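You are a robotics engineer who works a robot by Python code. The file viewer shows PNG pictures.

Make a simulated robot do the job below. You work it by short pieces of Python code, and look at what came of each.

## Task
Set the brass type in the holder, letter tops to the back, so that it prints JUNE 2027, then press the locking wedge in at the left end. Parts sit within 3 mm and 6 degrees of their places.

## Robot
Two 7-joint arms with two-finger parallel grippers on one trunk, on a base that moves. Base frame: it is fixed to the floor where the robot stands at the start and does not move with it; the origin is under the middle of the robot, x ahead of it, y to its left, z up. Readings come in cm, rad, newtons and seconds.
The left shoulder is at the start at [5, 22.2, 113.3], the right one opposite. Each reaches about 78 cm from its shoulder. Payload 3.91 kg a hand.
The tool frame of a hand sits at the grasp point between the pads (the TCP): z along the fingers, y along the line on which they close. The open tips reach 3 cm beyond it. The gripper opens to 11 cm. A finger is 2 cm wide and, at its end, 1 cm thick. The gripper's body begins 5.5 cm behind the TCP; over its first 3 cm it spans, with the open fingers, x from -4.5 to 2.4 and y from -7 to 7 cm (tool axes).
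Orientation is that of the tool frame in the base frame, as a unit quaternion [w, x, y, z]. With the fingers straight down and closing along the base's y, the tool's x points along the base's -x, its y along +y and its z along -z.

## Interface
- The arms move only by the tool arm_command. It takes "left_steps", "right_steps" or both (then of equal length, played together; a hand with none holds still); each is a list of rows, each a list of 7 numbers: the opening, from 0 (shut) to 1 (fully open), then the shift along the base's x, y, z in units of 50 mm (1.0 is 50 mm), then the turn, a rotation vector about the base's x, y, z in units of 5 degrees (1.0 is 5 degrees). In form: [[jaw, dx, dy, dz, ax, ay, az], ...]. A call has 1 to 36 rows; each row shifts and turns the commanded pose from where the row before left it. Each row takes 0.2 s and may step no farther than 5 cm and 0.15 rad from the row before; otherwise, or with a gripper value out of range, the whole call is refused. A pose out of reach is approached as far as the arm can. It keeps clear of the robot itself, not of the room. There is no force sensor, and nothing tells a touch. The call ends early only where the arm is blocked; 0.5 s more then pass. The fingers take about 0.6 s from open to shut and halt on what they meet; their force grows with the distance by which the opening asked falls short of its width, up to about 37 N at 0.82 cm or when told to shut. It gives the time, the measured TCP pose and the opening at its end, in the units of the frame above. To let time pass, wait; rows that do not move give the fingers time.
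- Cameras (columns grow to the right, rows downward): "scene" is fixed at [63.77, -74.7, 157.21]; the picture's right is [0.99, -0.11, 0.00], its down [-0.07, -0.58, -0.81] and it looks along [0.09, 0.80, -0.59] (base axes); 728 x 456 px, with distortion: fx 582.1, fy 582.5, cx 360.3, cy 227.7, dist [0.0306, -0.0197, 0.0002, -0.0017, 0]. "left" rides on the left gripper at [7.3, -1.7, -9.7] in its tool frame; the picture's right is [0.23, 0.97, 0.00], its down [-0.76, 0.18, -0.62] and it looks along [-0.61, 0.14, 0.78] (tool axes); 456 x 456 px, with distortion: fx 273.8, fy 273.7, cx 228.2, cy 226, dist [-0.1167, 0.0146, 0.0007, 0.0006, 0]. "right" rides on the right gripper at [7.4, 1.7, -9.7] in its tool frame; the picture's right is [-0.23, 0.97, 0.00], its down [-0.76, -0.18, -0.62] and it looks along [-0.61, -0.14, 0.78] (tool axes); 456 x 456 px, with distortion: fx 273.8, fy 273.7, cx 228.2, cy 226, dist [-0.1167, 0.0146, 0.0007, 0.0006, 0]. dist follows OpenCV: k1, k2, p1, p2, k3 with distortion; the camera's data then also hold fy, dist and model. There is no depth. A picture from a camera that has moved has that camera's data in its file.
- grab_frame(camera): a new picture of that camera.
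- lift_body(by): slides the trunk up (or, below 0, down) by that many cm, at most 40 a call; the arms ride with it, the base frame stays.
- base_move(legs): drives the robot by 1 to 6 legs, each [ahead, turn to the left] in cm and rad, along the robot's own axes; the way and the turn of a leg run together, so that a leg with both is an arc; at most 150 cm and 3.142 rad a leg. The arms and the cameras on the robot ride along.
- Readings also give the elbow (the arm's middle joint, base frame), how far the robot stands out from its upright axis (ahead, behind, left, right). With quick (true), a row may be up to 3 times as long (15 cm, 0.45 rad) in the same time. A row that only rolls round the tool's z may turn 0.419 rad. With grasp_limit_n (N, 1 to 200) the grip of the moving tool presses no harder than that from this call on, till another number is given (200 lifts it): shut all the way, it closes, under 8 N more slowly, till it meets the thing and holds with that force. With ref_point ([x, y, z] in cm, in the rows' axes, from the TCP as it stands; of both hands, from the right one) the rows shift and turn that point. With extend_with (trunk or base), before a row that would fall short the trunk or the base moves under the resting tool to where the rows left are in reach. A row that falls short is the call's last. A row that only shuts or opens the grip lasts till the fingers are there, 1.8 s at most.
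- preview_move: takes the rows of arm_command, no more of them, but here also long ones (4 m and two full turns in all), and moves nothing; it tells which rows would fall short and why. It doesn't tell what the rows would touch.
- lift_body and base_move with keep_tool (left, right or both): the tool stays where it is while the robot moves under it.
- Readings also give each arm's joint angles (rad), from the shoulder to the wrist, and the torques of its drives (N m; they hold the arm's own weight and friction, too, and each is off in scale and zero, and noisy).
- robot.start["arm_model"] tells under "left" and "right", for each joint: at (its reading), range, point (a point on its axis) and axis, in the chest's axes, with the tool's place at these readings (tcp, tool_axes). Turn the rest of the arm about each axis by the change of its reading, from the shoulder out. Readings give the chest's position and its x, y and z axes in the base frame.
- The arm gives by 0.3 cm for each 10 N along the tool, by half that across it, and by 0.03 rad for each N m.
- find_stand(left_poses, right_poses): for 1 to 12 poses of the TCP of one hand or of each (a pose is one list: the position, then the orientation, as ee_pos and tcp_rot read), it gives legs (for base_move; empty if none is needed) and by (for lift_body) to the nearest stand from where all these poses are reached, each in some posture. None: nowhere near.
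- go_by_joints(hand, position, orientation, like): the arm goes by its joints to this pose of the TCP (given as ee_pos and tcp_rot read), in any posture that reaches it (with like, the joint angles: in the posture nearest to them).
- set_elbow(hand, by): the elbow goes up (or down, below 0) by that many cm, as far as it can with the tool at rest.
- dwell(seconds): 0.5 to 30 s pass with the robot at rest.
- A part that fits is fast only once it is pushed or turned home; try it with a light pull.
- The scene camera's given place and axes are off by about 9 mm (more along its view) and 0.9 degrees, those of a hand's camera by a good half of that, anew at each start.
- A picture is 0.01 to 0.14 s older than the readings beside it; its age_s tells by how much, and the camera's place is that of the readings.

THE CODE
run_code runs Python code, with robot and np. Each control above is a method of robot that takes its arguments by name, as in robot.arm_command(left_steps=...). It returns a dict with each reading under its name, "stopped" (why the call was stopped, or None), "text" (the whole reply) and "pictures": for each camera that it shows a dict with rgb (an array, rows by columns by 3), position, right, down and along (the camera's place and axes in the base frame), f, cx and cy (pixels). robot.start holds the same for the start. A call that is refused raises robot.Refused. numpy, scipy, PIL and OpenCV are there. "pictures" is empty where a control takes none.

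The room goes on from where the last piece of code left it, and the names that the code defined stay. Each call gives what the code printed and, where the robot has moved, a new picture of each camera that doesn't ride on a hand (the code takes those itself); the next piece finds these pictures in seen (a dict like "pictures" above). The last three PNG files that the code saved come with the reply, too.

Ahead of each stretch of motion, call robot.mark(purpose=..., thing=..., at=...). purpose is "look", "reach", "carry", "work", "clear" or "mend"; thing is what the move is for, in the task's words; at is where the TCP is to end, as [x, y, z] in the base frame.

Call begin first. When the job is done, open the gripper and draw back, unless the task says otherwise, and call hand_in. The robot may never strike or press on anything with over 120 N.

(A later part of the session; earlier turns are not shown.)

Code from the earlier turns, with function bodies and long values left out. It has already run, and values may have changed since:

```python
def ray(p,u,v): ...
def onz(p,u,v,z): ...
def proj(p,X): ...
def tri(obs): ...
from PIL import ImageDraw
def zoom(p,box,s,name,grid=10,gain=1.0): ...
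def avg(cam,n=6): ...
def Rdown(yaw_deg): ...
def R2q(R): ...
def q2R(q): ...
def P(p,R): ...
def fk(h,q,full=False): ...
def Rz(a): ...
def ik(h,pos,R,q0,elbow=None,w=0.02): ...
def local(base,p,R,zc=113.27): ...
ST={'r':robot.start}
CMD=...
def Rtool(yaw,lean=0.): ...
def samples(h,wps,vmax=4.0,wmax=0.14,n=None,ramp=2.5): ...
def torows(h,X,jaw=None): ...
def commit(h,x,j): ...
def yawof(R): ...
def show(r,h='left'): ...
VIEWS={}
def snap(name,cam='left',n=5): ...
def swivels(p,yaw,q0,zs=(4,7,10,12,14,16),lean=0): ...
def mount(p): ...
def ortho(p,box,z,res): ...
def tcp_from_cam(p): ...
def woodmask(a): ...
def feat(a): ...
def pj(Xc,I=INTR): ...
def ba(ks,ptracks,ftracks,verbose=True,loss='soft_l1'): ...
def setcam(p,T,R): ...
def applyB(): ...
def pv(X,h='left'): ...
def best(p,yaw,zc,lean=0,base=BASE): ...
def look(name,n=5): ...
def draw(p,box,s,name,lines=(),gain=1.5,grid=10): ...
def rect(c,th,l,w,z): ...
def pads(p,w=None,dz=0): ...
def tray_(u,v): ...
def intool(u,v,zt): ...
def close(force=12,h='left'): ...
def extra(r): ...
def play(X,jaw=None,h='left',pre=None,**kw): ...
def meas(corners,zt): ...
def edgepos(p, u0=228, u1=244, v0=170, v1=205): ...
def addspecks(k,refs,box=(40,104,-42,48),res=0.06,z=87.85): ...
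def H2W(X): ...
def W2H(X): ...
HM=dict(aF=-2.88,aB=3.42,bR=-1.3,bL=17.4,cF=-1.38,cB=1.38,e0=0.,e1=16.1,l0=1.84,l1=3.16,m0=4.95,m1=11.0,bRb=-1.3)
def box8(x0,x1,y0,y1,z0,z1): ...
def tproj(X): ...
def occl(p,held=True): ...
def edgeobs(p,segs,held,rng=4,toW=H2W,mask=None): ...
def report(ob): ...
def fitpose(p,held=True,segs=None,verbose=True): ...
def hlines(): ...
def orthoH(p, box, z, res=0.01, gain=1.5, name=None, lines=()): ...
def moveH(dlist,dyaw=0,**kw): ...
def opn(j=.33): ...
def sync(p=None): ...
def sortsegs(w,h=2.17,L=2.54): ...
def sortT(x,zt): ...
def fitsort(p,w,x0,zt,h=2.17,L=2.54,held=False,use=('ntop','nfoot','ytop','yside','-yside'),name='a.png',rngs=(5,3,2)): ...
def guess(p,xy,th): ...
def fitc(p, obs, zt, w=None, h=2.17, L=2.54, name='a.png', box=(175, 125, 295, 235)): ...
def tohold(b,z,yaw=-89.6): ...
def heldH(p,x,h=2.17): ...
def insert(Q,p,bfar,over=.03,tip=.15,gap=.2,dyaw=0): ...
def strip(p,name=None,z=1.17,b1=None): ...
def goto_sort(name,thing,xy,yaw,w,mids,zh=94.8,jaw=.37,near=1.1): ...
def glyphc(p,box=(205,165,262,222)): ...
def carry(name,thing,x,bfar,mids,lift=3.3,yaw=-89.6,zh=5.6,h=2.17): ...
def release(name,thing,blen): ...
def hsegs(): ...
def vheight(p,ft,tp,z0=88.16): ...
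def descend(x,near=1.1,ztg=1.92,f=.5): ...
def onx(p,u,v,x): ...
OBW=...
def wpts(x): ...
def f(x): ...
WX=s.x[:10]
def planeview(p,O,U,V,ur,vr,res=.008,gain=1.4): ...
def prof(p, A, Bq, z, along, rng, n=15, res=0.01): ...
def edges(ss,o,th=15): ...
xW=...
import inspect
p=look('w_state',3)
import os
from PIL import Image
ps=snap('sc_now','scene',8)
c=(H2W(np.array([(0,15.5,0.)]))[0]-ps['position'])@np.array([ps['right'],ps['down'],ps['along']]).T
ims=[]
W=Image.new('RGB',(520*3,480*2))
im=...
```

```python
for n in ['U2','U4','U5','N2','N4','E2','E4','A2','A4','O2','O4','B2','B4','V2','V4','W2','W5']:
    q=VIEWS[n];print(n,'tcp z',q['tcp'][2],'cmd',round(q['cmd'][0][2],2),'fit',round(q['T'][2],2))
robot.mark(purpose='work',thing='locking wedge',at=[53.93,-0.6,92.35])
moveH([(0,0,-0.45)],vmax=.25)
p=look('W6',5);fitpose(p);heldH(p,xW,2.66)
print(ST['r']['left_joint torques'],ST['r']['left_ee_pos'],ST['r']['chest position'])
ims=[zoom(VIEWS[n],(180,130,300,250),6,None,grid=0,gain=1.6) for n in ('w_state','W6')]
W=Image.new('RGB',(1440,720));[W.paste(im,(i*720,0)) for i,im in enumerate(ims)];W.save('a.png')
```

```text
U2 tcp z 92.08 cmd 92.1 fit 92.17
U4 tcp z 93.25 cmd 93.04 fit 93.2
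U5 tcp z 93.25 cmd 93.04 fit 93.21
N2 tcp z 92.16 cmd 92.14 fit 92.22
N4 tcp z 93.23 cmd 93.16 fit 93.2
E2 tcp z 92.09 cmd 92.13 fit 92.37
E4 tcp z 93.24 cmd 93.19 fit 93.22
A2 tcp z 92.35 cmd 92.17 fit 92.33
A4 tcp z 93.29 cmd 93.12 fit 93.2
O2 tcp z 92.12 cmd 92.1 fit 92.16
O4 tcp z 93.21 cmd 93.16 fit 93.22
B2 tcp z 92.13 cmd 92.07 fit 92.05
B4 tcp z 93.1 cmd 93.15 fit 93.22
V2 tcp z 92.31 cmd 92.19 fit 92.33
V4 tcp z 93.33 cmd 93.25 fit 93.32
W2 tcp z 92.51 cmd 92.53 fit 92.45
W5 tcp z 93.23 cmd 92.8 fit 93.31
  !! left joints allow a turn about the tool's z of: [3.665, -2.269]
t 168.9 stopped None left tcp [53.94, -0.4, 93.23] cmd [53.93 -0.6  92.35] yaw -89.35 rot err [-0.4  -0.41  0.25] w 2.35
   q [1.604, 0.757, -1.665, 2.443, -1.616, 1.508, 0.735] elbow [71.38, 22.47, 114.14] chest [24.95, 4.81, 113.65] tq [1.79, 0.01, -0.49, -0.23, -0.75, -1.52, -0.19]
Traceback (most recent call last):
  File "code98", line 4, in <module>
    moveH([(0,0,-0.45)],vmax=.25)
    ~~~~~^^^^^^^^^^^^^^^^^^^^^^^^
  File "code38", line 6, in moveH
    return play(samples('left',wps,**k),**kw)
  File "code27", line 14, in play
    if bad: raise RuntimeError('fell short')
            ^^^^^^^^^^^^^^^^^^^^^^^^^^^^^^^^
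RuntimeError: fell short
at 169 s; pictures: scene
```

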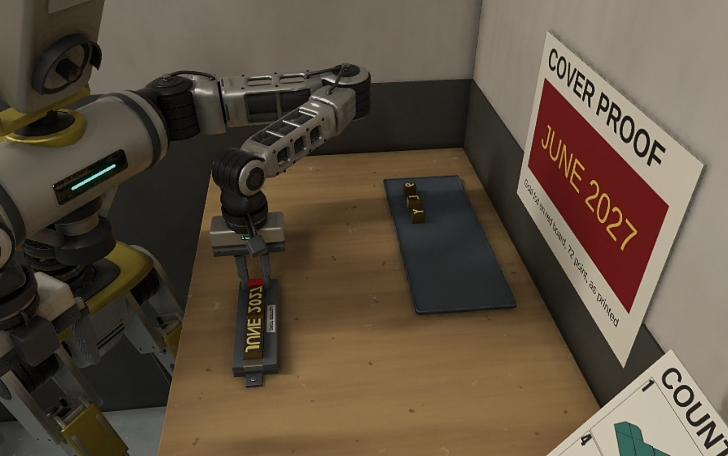

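```python
p=look('W6',5);fitpose(p);heldH(p,xW,2.66)
print(CMD['left'])
ims=[zoom(VIEWS[n],(180,130,300,250),6,None,grid=0,gain=1.6) for n in ('w_state','W6')]
W=Image.new('RGB',(1440,720));[W.paste(im,(i*720,0)) for i,im in enumerate(ims)];W.save('a.png')
```

```text
cam-tcp [54.1  -0.33 93.41] yaw -89.43 tilt [-0.23 -0.36  0.  ]
fit shift [ 0.16 -0.1  -0.  ] [ 0.01 -0.02  0.02] sd [0.012, 0.011, 0.024] TCP in holder [0.006, 15.807, 3.246] yaw rel 0.08
{'aF': (0.0, 43), 'aB': (0.0, 36), 'l0': (-0.011, 14), 'l1': (-0.01, 12), 'm1': (0.0, 5)}
foot near corners [[1.258, 14.631, -1.101], [-1.282, 14.612, -1.118]] centre a -0.012 top near/far b [14.63 16.06] tips z 0.25
{'p': array([53.93, -0.6 , 92.35]), 'yaw': -89.6, 'R': array([[ 0.01, -1.  ,  0.  ],
       [-1.  , -0.01,  0.  ],
       [ 0.  ,  0.  , -1.  ]]), 'jaw': 0.0, 'lean': 0.0}
at 169 s; pictures: a.png
```

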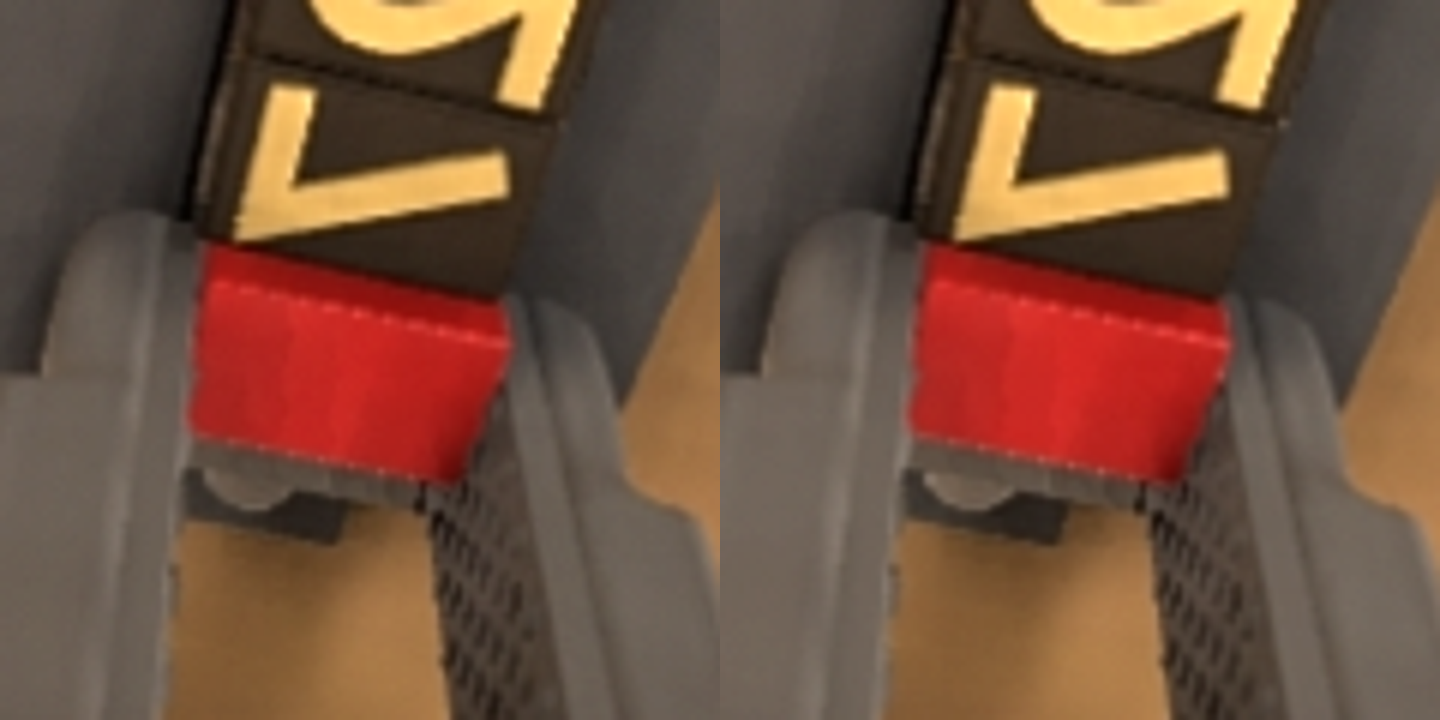

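```python
robot.mark(purpose='work',thing='locking wedge',at=[53.93,-0.6,93.55])
moveH([(0,0,1.2)],vmax=.5)
p=look('W7',5);fitpose(p);heldH(p,xW,2.66)
ims=[zoom(VIEWS[n],(180,130,300,250),6,None,grid=0,gain=1.6) for n in ('W6','W7')]
W=Image.new('RGB',(1440,720));[W.paste(im,(i*720,0)) for i,im in enumerate(ims)];W.save('a.png')
```

```text
!! left joints allow a turn about the tool's z of: [3.665, -2.269]
t 170.0 stopped None left tcp [53.97, -0.43, 93.53] cmd [53.93 -0.6  93.55] yaw -89.27 rot err [-0.24 -0.57  0.33] w 2.35
   q [1.611, 0.756, -1.658, 2.449, -1.607, 1.515, 0.745] elbow [71.55, 22.37, 114.34] chest [24.92, 4.69, 113.63] tq [8.02, -0.29, 4.55, 0.67, 0.36, -0.47, -0.13]
cam-tcp [54.1  -0.26 93.58] yaw -89.43 tilt [-0.15 -0.52  0.  ]
fit shift [ 0.12 -0.13 -0.05] [ 0.03 -0.02  0.04] sd [0.012, 0.012, 0.024] TCP in holder [-0.019, 15.792, 3.432] yaw rel 0.12
{'aF': (0.006, 43), 'aB': (0.0, 37), 'l0': (-0.01, 14), 'l1': (-0.01, 12), 'm1': (0.0, 5)}
foot near corners [[1.246, 14.624, -0.913], [-1.294, 14.604, -0.937]] centre a -0.024 top near/far b [14.62 16.05] tips z 0.43
at 170 s; pictures: scene, a.png
```

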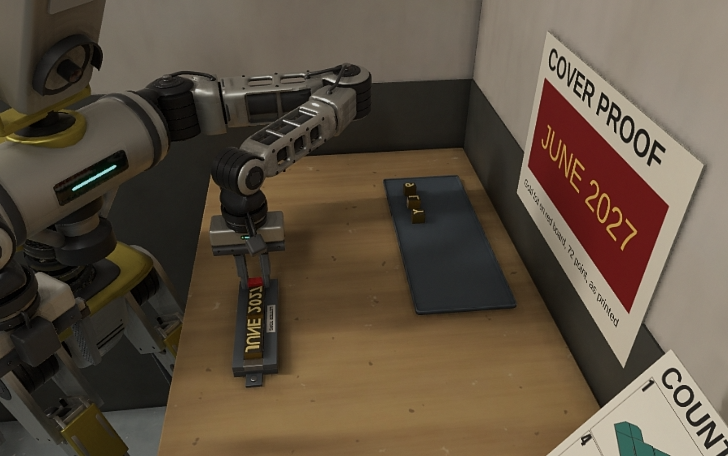

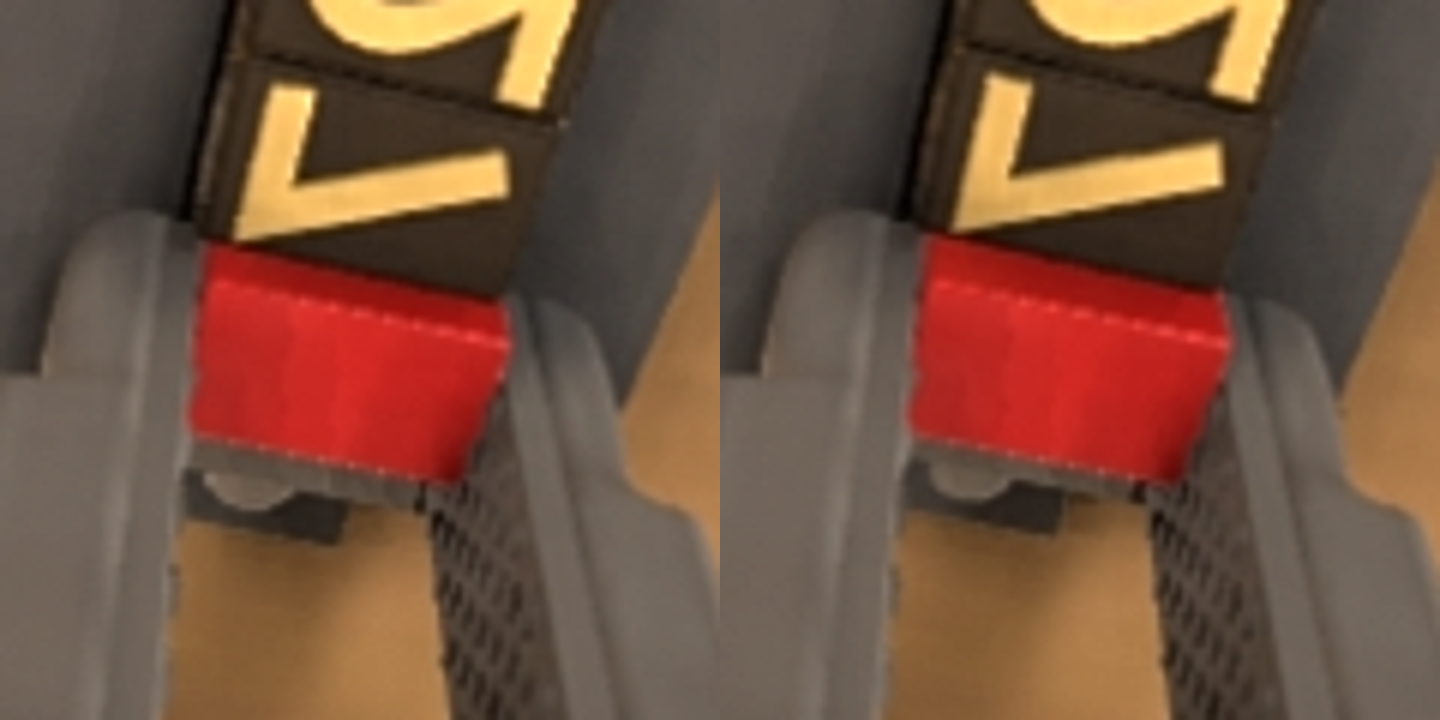

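```python
def proj(q,Xw):
    Xc=(np.atleast_2d(Xw)-q['position'])@np.array([q['right'],q['down'],q['along']]).T
    return pj(Xc,q),Xc[:,2]
Wpos=VIEWS['W2']['T']+np.array([0,0,-3.0])
print(Wpos)
res=[]
for n,q in VIEWS.items():
    if q['rgb'].shape[1]!=456: continue
    uv,d=proj(q,Wpos);uv2,d2=proj(q,H2W(np.array([(0,15.2,-1.)])))
    a=d[0]>0 and (10<uv[0]).all() and (uv[0]<446).all()
    b=d2[0]>0 and (10<uv2[0]).all() and (uv2[0]<446).all()
    print(n,'wedge',(uv[0].round(0),round(d[0],1)) if a else None,'seat',(uv2[0].round(0),round(d2[0],1)) if b else None)
```

```text
[91.56 32.   89.45]
t1 wedge None seat None
t2 wedge None seat (array([295., 132.]), np.float64(25.6))
t3 wedge None seat (array([307., 287.]), np.float64(39.9))
t4 wedge None seat (array([144., 286.]), np.float64(39.9))
v1 wedge None seat None
v2 wedge None seat None
L0 wedge (array([232., 348.]), np.float64(78.8)) seat (array([113., 233.]), np.float64(51.6))
J1 wedge (array([310., 144.]), np.float64(15.4)) seat None
J2 wedge (array([313., 143.]), np.float64(15.2)) seat None
J3 wedge (array([322., 156.]), np.float64(13.4)) seat None
J4 wedge (array([321., 156.]), np.float64(13.4)) seat None
J5 wedge None seat (array([196., 293.]), np.float64(25.7))
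J6 wedge None seat (array([223., 325.]), np.float64(26.9))
J7 wedge None seat (array([220., 347.]), np.float64(24.7))
J8 wedge None seat (array([221., 339.]), np.float64(25.5))
J9 wedge None seat (array([221., 339.]), np.float64(25.5))
J10 wedge None seat (array([197., 300.]), np.float64(25.5))
J11 wedge None seat (array([195., 316.]), np.float64(24.2))
J12 wedge None seat (array([194., 317.]), np.float64(24.2))
J13 wedge None seat (array([194., 318.]), np.float64(24.3))
U1 wedge None seat None
U2 wedge None seat None
U3 wedge None seat (array([198., 280.]), np.float64(24.8))
U4 wedge None seat (array([198., 306.]), np.float64(23.0))
U5 wedge None seat (array([198., 305.]), np.float64(23.0))
U6 wedge None seat (array([197., 308.]), np.float64(23.1))
N1 wedge (array([329., 281.]), np.float64(23.0)) seat None
N2 wedge (array([336., 308.]), np.float64(20.9)) seat None
N3 wedge None seat (array([203., 270.]), np.float64(23.5))
N4 wedge None seat (array([201., 295.]), np.float64(21.9))
N5 wedge None seat (array([201., 296.]), np.float64(22.0))
E1 wedge None seat (array([254., 379.]), np.float64(36.5))
E2 wedge None seat (array([252., 398.]), np.float64(34.6))
E3 wedge None seat (array([208., 251.]), np.float64(22.2))
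E4 wedge None seat (array([206., 276.]), np.float64(20.7))
E5 wedge None seat (array([206., 280.]), np.float64(20.9))
S1 wedge (array([372.,  25.]), np.float64(11.5)) seat None
S2 wedge None seat None
S3 wedge None seat None
S4 wedge None seat (array([212., 239.]), np.float64(21.2))
S5 wedge None seat (array([210., 262.]), np.float64(19.6))
S6 wedge None seat (array([209., 263.]), np.float64(19.7))
A1 wedge None seat None
A2 wedge None seat None
A3 wedge None seat (array([214., 225.]), np.float64(20.6))
A4 wedge None seat (array([213., 251.]), np.float64(18.9))
A5 wedge None seat (array([212., 253.]), np.float64(19.0))
O1 wedge None seat None
O2 wedge None seat None
O3 wedge None seat (array([219., 208.]), np.float64(19.6))
O4 wedge None seat (array([218., 234.]), np.float64(17.9))
O5 wedge None seat (array([219., 236.]), np.float64(18.0))
B1 wedge None seat None
B2 wedge None seat None
B3 wedge None seat (array([223., 191.]), np.float64(18.6))
B4 wedge None seat (array([223., 216.]), np.float64(17.1))
B5 wedge None seat (array([223., 220.]), np.float64(17.3))
V1 wedge (array([233., 384.]), np.float64(36.5)) seat None
V2 wedge (array([230., 402.]), np.float64(34.2)) seat None
V3 wedge None seat (array([231., 166.]), np.float64(17.5))
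V4 wedge None seat (array([230., 191.]), np.float64(16.0))
V5 wedge None seat (array([230., 197.]), np.float64(16.2))
W1 wedge (array([234., 171.]), np.float64(17.1)) seat None
W2 wedge (array([232., 188.]), np.float64(14.5)) seat None
W3 wedge None seat (array([237., 149.]), np.float64(17.2))
W4 wedge None seat (array([235., 167.]), np.float64(15.2))
W5 wedge None seat (array([235., 168.]), np.float64(15.1))
w_state wedge None seat (array([235., 168.]), np.float64(15.1))
W6 wedge None seat (array([235., 168.]), np.float64(15.1))
W7 wedge None seat (array([235., 167.]), np.float64(15.2))
at 170 s; pictures: none, as the robot has not moved
```

```python
def crop(n,X,r,s,gain=1.6,gam=1.0):
    q=VIEWS[n];uv,_=proj(q,X);x,y=uv[0].round().astype(int)
    rgb=255*(np.clip(q['rgb']/255.,0,1)**gam)
    im=zoom(rgb,(x-r,y-r,x+r,y+r),s,None,grid=0,gain=gain);ImageDraw.Draw(im).text((5,5),n,fill='yellow');return im
def sheet(ims,nc,name):
    w,h=ims[0].size;W=Image.new('RGB',(w*nc,h*((len(ims)+nc-1)//nc)))
    for i,im in enumerate(ims): W.paste(im,((i%nc)*w,(i//nc)*h))
    W.save(name)
sheet([crop(n,Wpos,45,6) for n in ['J1','J3','N1','N2','S1','W1']],3,'a.png')
S=H2W(np.array([(0,15.2,-1.)]))
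sheet([crop(n,S,38,7,gain=1.5,gam=.7) for n in ['t2','t3','t4','A5','O5','B5']],3,'b.png')
```

```text
at 170 s; pictures: a.png, b.png
```

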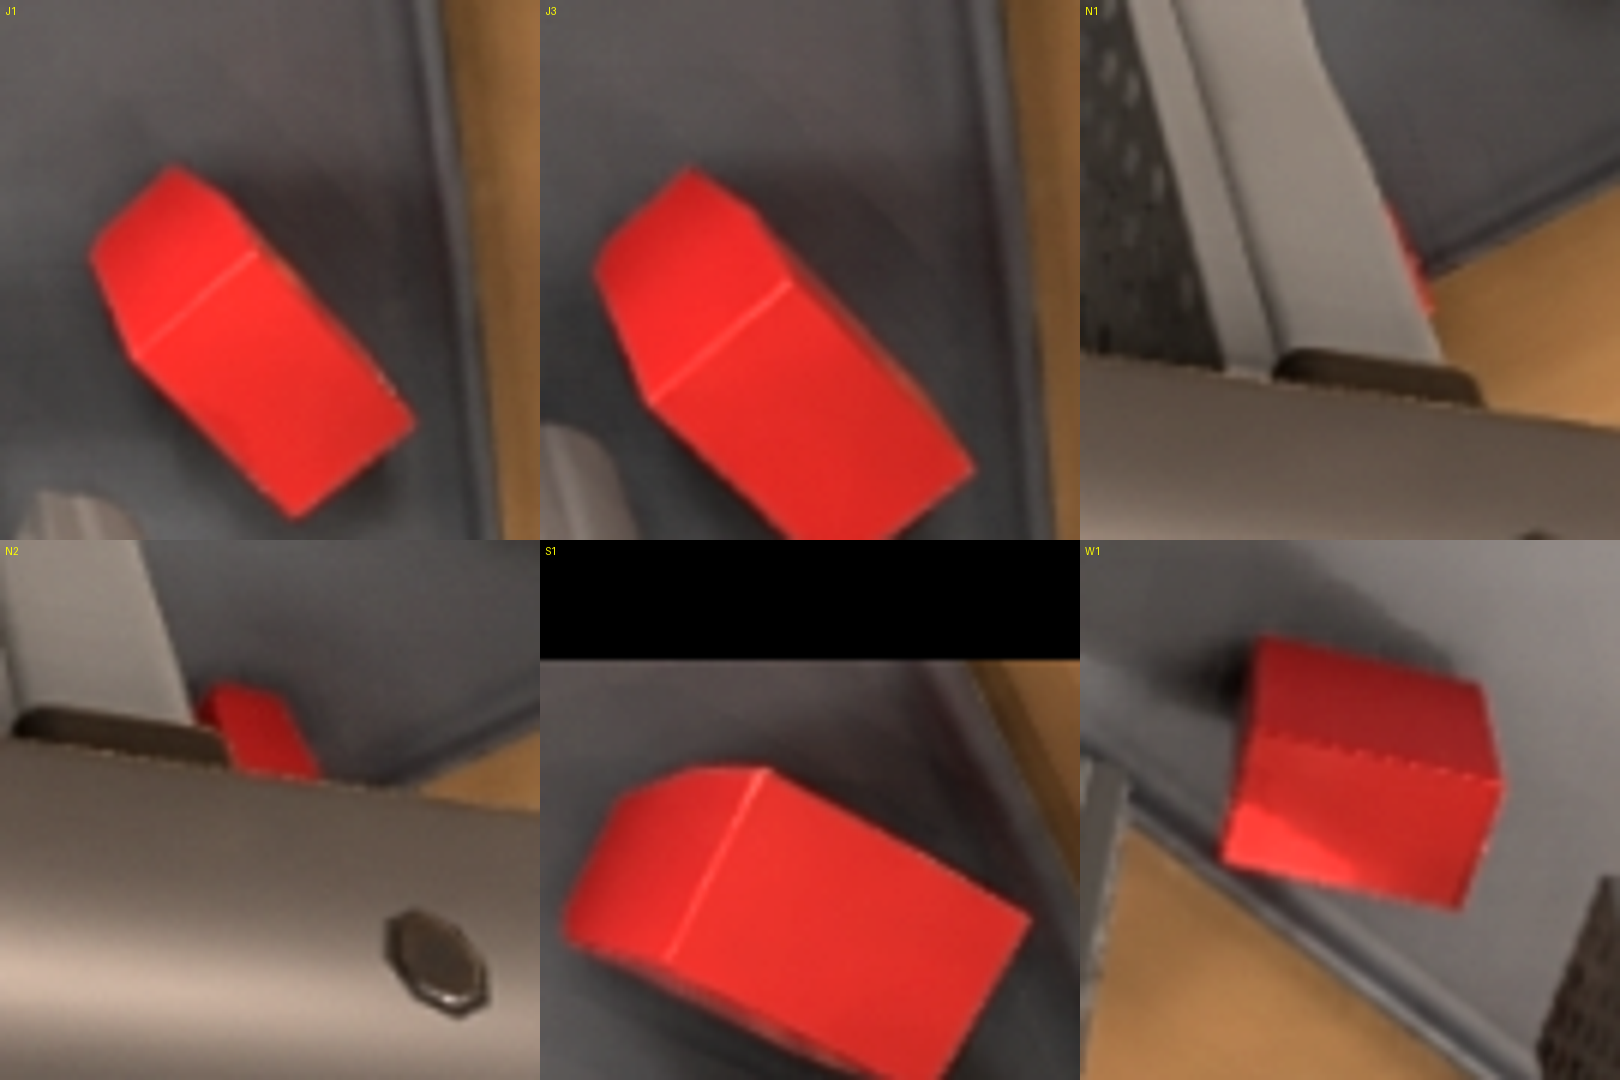

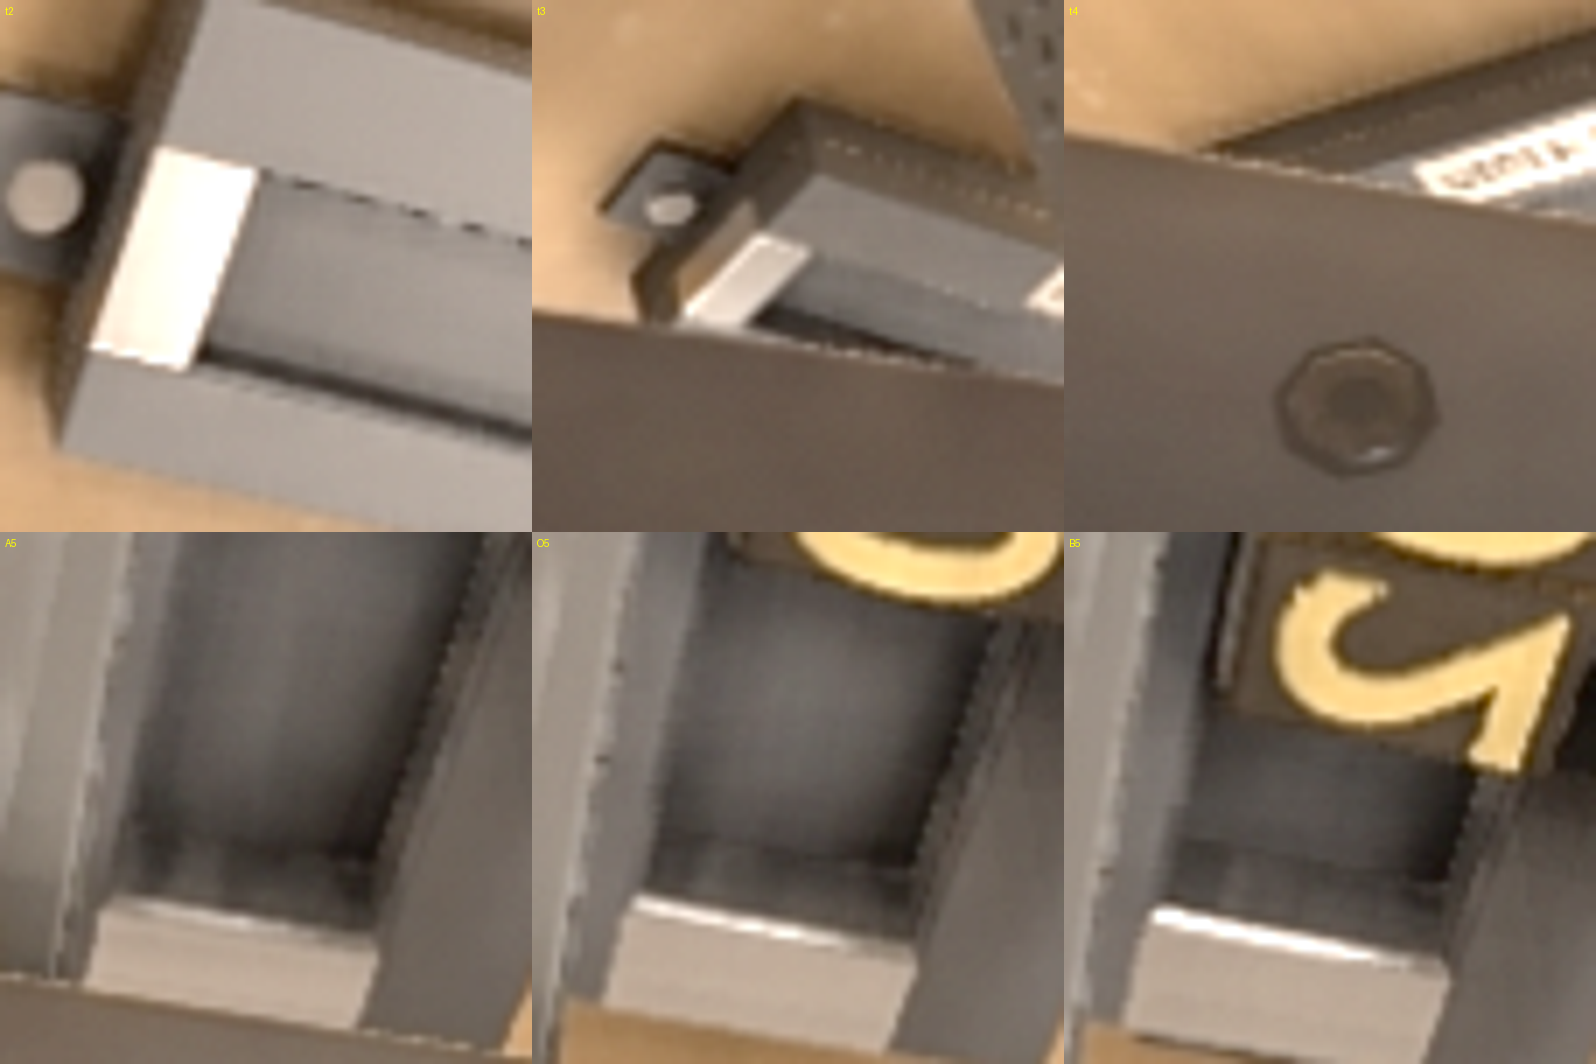

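```python
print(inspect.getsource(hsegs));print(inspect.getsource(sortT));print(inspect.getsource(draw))
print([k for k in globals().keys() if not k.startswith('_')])
q=VIEWS['J1'];uv,_=proj(q,Wpos);print(uv)
zoom(VIEWS['J1'],(270,115,345,195),12,'a.png',grid=5,gain=1.5)
zoom(VIEWS['J3'],(280,125,360,205),12,'b.png',grid=5,gain=1.5)
zoom(VIEWS['S1'],(325,10,420,90),12,'c.png',grid=5,gain=1.5)
```

```text
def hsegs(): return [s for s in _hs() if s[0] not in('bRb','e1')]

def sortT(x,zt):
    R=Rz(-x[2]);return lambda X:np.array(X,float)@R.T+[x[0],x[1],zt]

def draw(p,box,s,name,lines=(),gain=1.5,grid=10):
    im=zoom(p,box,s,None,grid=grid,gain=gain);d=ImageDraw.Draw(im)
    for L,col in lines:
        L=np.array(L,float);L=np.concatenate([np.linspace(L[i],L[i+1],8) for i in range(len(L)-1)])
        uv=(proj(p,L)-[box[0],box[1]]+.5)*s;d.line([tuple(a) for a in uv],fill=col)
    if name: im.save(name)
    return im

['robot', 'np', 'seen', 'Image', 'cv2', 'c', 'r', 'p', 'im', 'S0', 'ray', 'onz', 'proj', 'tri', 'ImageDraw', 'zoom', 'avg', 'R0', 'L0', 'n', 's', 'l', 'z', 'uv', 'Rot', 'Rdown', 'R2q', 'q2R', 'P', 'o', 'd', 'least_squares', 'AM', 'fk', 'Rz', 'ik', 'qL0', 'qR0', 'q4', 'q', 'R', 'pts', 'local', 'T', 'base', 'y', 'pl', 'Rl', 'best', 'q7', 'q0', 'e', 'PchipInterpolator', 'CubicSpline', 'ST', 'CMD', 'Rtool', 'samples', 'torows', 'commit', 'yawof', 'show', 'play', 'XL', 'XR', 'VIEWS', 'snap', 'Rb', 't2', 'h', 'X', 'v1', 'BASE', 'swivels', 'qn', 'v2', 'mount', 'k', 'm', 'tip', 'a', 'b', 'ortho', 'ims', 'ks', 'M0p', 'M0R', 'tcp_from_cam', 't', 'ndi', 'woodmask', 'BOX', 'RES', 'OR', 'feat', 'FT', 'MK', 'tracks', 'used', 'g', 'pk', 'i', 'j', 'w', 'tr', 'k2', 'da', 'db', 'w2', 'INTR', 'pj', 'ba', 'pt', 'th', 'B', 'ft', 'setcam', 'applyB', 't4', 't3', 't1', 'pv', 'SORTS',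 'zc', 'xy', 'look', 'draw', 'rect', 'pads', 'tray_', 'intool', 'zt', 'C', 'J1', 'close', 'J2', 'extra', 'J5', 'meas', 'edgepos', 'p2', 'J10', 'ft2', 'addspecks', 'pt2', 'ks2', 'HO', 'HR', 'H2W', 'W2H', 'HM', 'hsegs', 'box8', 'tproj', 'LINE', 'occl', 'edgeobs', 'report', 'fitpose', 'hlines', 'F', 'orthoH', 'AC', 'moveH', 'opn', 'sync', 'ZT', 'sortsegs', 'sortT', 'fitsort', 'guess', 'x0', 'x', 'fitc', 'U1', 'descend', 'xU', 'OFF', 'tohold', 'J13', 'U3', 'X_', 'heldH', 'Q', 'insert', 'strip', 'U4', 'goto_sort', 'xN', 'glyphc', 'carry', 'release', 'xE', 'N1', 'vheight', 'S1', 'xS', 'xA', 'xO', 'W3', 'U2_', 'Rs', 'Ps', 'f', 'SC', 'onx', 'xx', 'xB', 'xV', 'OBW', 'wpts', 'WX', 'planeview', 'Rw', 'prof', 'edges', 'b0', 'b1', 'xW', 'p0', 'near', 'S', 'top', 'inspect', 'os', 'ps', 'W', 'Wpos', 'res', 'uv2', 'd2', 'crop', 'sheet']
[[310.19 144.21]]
at 170 s; pictures: a.png, b.png, c.png
```

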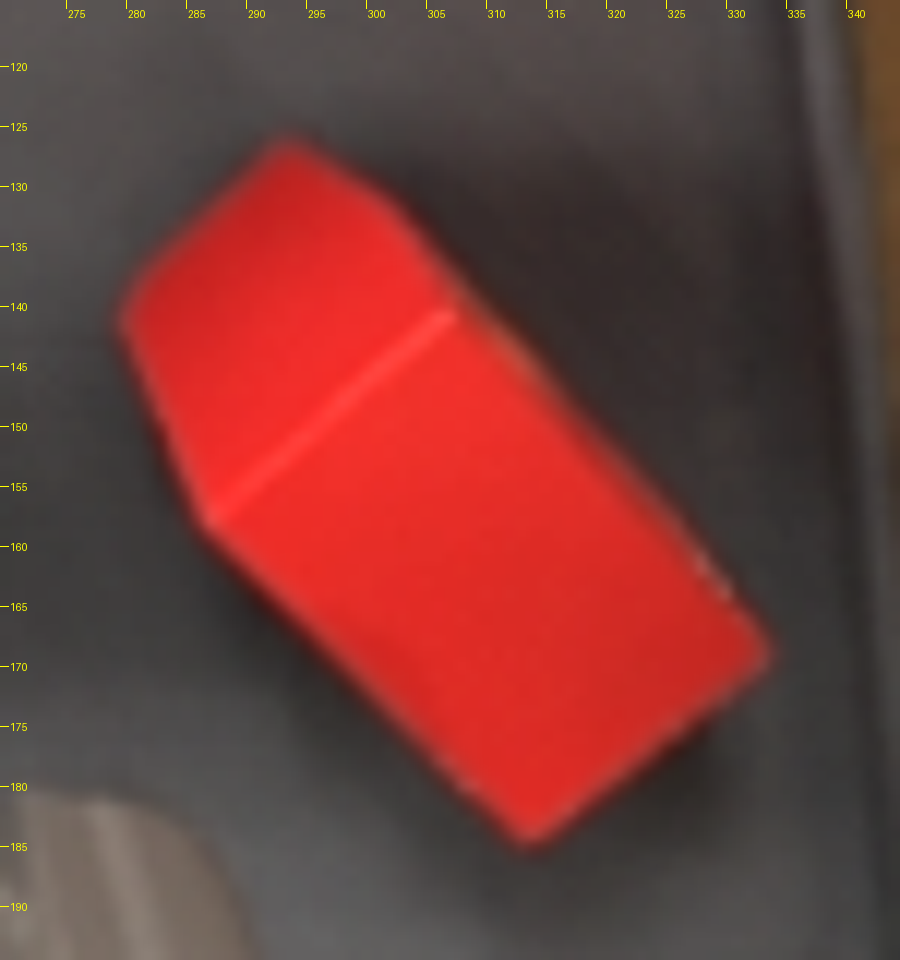

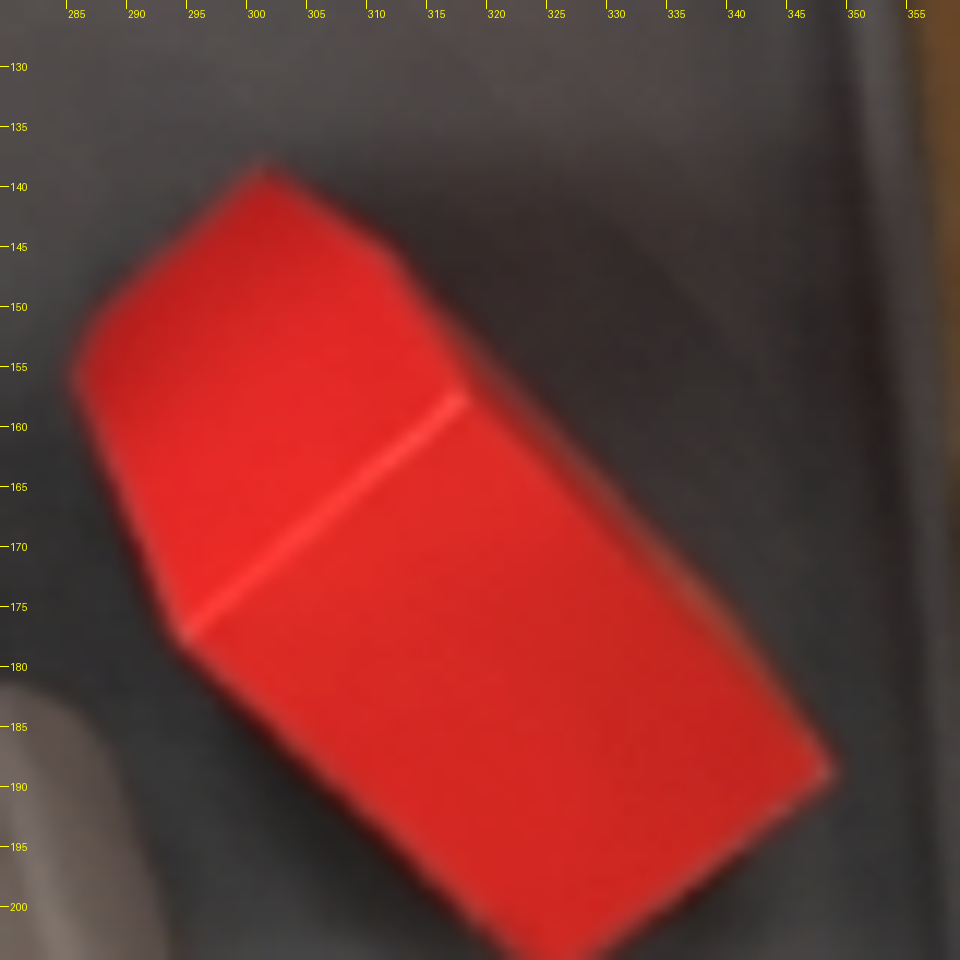

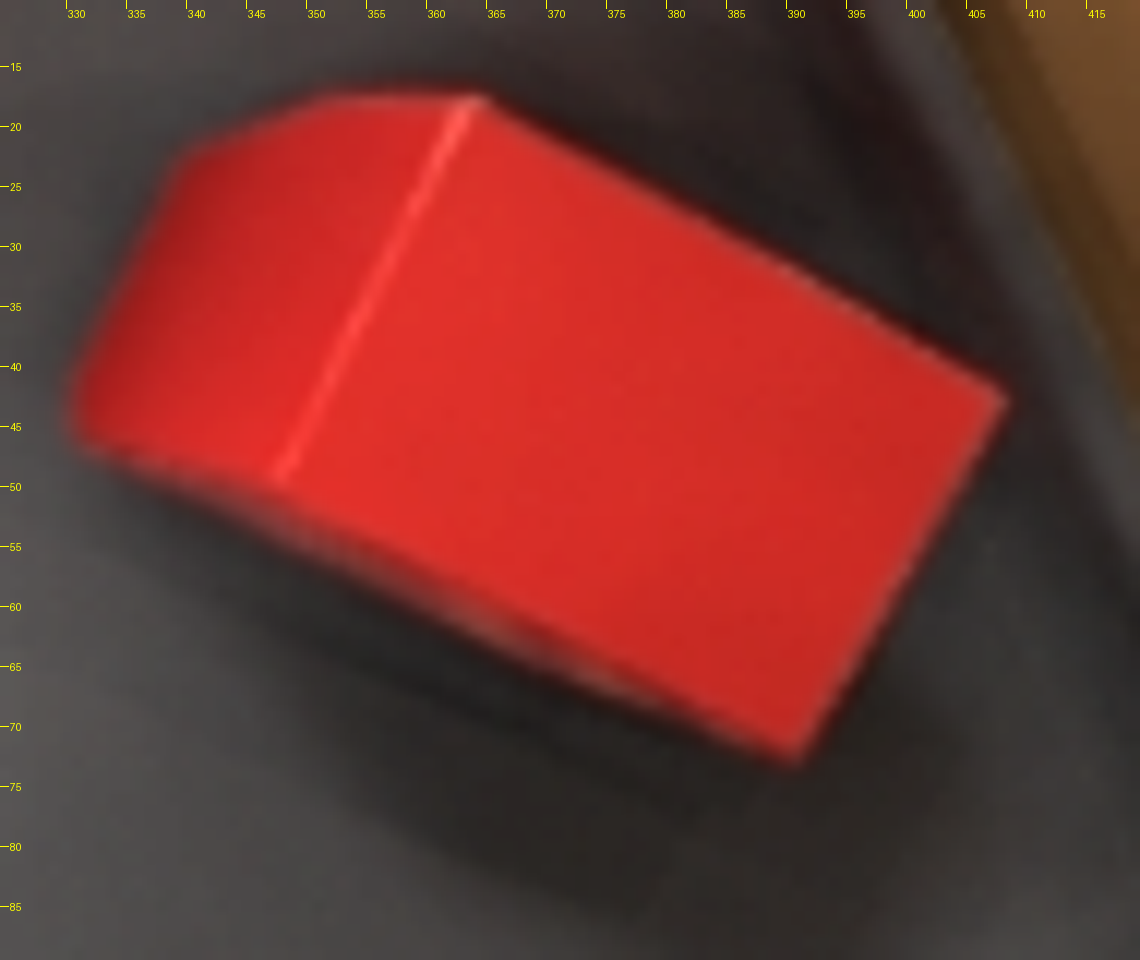

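```python
proj2=proj
def proj(q,Xw): return proj2(q,Xw)[0]
def crop(n,X,r,s,gain=1.6,gam=1.0):
    q=VIEWS[n];uv=proj(q,X);x,y=uv[0].round().astype(int)
    rgb=255*(np.clip(q['rgb']/255.,0,1)**gam)
    im=zoom(rgb,(x-r,y-r,x+r,y+r),s,None,grid=0,gain=gain);ImageDraw.Draw(im).text((5,5),n,fill='yellow');return im
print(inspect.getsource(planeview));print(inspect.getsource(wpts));print(WX);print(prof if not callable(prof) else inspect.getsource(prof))
for s in hsegs(): print(s)
print(HM)
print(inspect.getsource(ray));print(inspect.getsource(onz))
```

```text
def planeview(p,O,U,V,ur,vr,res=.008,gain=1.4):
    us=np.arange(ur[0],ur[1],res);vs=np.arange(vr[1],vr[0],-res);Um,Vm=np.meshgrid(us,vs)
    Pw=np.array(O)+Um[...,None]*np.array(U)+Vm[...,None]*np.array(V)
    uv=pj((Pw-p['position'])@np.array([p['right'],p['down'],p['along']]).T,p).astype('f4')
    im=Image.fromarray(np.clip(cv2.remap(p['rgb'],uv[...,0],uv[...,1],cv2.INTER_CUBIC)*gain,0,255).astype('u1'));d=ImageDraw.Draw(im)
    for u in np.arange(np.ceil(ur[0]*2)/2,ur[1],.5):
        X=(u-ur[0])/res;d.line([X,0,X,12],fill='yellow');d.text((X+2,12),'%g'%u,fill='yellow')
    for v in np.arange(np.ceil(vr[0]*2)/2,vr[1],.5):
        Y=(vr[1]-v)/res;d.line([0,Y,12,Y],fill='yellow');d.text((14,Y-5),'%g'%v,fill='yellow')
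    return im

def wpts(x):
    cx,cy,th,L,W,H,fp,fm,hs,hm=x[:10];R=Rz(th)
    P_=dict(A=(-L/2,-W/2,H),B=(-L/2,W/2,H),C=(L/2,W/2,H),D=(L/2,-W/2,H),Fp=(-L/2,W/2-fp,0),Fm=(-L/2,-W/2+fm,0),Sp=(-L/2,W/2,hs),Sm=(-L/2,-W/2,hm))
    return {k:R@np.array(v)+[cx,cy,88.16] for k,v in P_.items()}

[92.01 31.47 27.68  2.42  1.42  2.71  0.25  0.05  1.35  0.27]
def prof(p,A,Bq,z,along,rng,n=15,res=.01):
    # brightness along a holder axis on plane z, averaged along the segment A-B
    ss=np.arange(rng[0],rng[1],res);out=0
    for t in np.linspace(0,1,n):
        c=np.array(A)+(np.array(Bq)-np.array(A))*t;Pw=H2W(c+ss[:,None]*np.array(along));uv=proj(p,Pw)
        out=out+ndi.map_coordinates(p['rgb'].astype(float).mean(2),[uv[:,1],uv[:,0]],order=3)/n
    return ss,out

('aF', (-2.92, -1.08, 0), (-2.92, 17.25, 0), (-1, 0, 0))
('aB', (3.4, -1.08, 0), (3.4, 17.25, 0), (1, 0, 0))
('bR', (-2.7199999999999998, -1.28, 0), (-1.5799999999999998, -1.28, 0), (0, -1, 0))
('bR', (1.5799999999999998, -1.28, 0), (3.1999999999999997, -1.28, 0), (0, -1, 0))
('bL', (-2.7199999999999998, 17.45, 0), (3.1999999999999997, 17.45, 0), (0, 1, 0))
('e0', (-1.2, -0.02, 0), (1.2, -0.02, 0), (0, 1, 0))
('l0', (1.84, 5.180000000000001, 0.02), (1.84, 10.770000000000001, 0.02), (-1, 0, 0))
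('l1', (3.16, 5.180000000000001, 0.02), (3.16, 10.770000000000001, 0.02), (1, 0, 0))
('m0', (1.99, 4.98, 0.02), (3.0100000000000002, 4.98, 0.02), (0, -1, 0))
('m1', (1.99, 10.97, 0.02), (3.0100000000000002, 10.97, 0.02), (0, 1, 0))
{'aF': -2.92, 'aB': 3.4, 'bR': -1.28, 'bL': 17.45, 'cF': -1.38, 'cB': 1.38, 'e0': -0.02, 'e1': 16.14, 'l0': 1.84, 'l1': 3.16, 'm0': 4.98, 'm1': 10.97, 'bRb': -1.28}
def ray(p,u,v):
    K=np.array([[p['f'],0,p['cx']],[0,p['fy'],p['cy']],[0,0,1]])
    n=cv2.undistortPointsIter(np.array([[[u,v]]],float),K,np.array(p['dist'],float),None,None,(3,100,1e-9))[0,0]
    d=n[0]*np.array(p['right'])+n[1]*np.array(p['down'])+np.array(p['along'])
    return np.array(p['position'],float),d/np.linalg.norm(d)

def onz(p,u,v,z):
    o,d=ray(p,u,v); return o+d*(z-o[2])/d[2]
at 170 s; pictures: none, as the robot has not moved
```

```python
import matplotlib
matplotlib.use('Agg')
import matplotlib.pyplot as plt
fig,ax=plt.subplots(2,1,figsize=(13,11))
for n in ['N5','E5','S6','A4','A5','O4','O5','B4','B5','V5']:
    q=VIEWS[n];ch=W2H(q['position']);print(n,ch.round(2))
    ss,o=prof(q,(-.6,0,-1.05),(.6,0,-1.05),0,(0,1,0),(14,19.5))
    ax[0].plot(ss,o,label=n)
    ss,o=prof(q,(-.6,0,0),(.6,0,0),0,(0,1,0),(13.5,18))
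    ax[1].plot(ss,o,label=n)
ax[0].legend();ax[0].grid();ax[1].grid();ax[0].set_xticks(np.arange(14,19.5,.25));ax[1].set_xticks(np.arange(13.5,18,.25));ax[0].set_ylim(0,160);ax[1].set_ylim(0,200)
plt.tight_layout();plt.savefig('a.png',dpi=100)
```

```text
Traceback (most recent call last):
  File "code105", line 1, in <module>
    import matplotlib
ModuleNotFoundError: No module named 'matplotlib'
at 170 s; pictures: none, as the robot has not moved
```

```python
def plot(curves,xr,yr,name=None,size=(1400,600)):
    im=Image.new('RGB',size,'white');d=ImageDraw.Draw(im);cols=['red','blue','green','orange','purple','black','brown','magenta','teal','gray']
    fx=lambda x:(x-xr[0])/(xr[1]-xr[0])*size[0];fy=lambda y:size[1]-(y-yr[0])/(yr[1]-yr[0])*size[1]
    for x in np.arange(xr[0],xr[1],.25): d.line([fx(x),0,fx(x),size[1]],fill=(220,220,220));d.text((fx(x)+2,size[1]-14),'%g'%x,fill='black')
    for i,(n,x,y) in enumerate(curves):
        d.line(list(zip(fx(x),fy(y))),fill=cols[i%10]);d.text((10,10+12*i),n,fill=cols[i%10])
    if name: im.save(name)
    return im
c0=[];c1=[]
for n in ['E5','S6','A4','A5','O4','O5','B4','B5','V5']:
    q=VIEWS[n];ch=W2H(q['position']);print(n,ch.round(2))
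    ss,o=prof(q,(-.6,0,-1.05),(.6,0,-1.05),0,(0,1,0),(14,19.5));c0.append((n,ss,o))
    ss,o=prof(q,(-.6,0,0),(.6,0,0),0,(0,1,0),(13.5,18));c1.append((n,ss,o))
plot(c0,(14,19.5),(0,80),'a.png');plot(c1,(13.5,18),(0,200),'b.png')
```

```text
E5 [ 2.06 -1.   12.73]
S6 [ 2.04  0.91 12.67]
A4 [ 2.02  2.17 12.7 ]
A5 [ 2.    2.02 12.69]
O4 [ 2.09  3.76 12.7 ]
O5 [ 2.09  3.64 12.71]
B4 [ 2.05  5.09 12.63]
B5 [ 2.11  4.88 12.69]
V5 [ 2.05  6.72 12.74]
at 170 s; pictures: a.png, b.png
```

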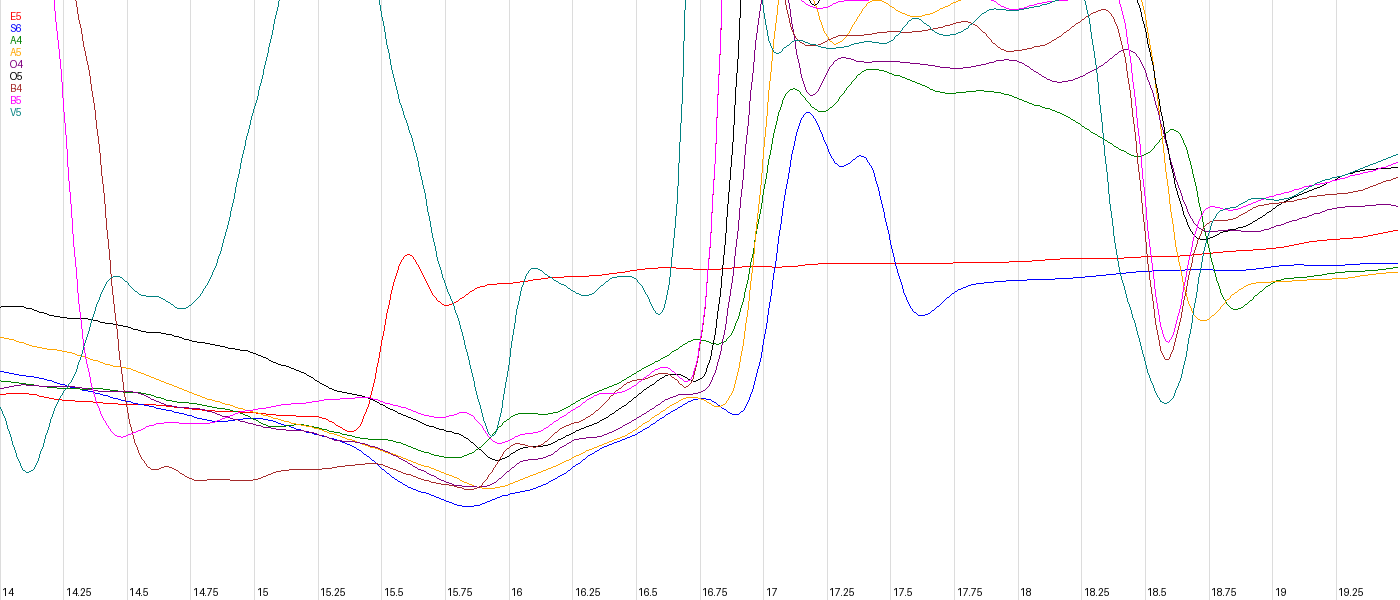

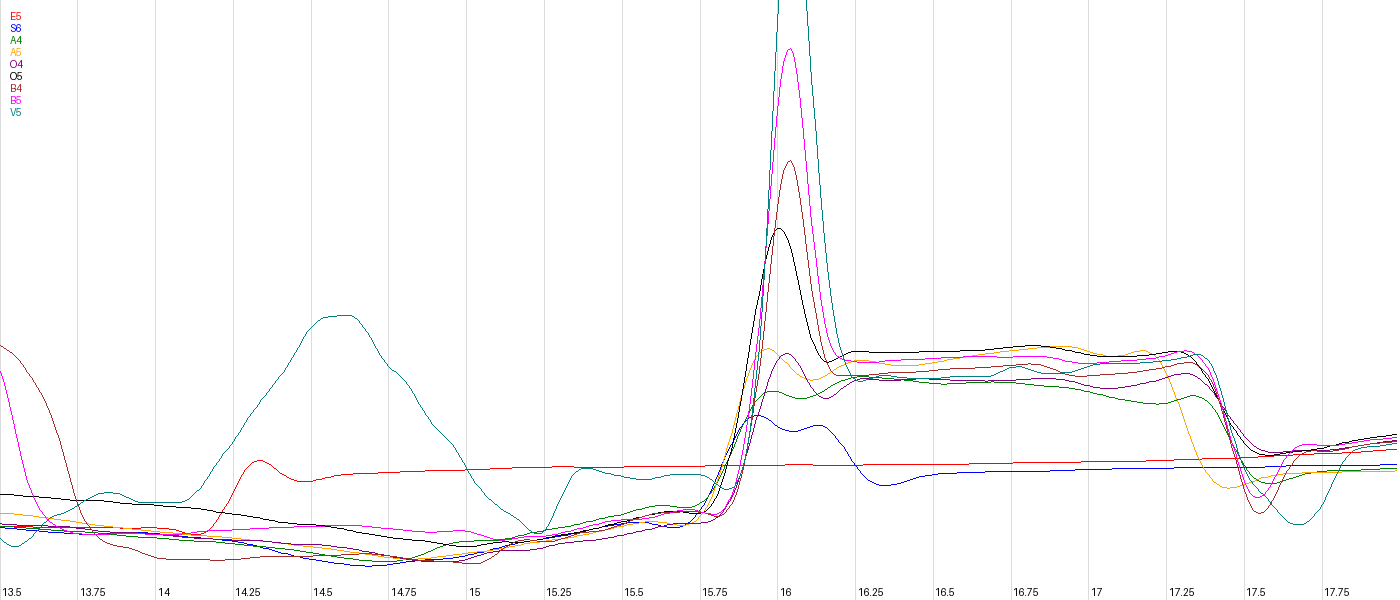

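```python
Pw=wpts(WX);Rw_=Rz(WX[2]);O=np.array([WX[0],WX[1],88.16])+Rw_@np.array([-WX[3]/2,0,0])
print(OBW if not callable(OBW) else '')
ims=[]
for n in ['J1','J2','J3','J4','S1']:
    q=VIEWS[n]
    # centre on the face's top edge by the red mask
    ims.append(planeview(q,O,Rw_@np.array([0,1.,0]),(0,0,1),(-1.3,1.3),(-.8,3.4),res=.007))
sheet(ims,5,'a.png')
for n in ['t1','t2','t3','t4','v1','v2','J5','J6','J7','J8','J10','J13']:
    print(n,W2H(VIEWS[n]['position']).round(1))
ims=[orthoH(VIEWS[n],(-2.2,2.2,14,18.4),0,res=.009,gain=g) for n,g in (('t2',.8),('t3',1.),('B5',1.3),('V5',1.3))]+[orthoH(VIEWS[n],(-2.2,2.2,-2.4,2.0),0,res=.009,gain=g) for n,g in (('t2',.8),('t1',1.),('J7',1.3),('J10',1.3))]
sheet(ims,4,'b.png')
```

```text
{'J1': {'A': (286.7, 158.3), 'B': (307.5, 140.5), 'C': (333.7, 169), 'D': (313.7, 185), 'Fp': (293.5, 125.8), 'Fm': (279.3, 140.5), 'Sp': (302, 131.5)}, 'J4': {'A': (294, 178), 'B': (318, 157), 'C': (348.7, 188.5), 'Fp': (301, 138.3), 'Fm': (285, 154), 'Sp': (311, 145)}, 'S1': {'A': (347.5, 50), 'B': (364.5, 17.3), 'C': (408.5, 42.7), 'D': (391, 73.3), 'Fp': (339.5, 22.5), 'Fm': (330, 42), 'Sp': (352, 17.3), 'Sm': (330.5, 46.5)}, 'S3': {'A': (335.5, 17.7), 'D': (393.5, 49.5), 'Sm': (316.5, 19)}, 'v2': {'A': (245.3, 20.5)}}
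t1 [-14.5  19.5  32.6]
t2 [ 7.2 23.4 24.7]
t3 [24.2 39.  24.6]
t4 [24.8 -8.4 24.7]
v1 [32.3 26.6 21.3]
v2 [36.2 46.1 18.5]
J5 [ 1.9 -5.9 15.2]
J6 [24.4 12.8 13.9]
J7 [24.  12.3 11.4]
J8 [24.1 12.2 12.3]
J10 [ 2.1 -6.2 14.6]
J13 [ 1.9 -6.5 12.8]
at 170 s; pictures: a.png, b.png
```

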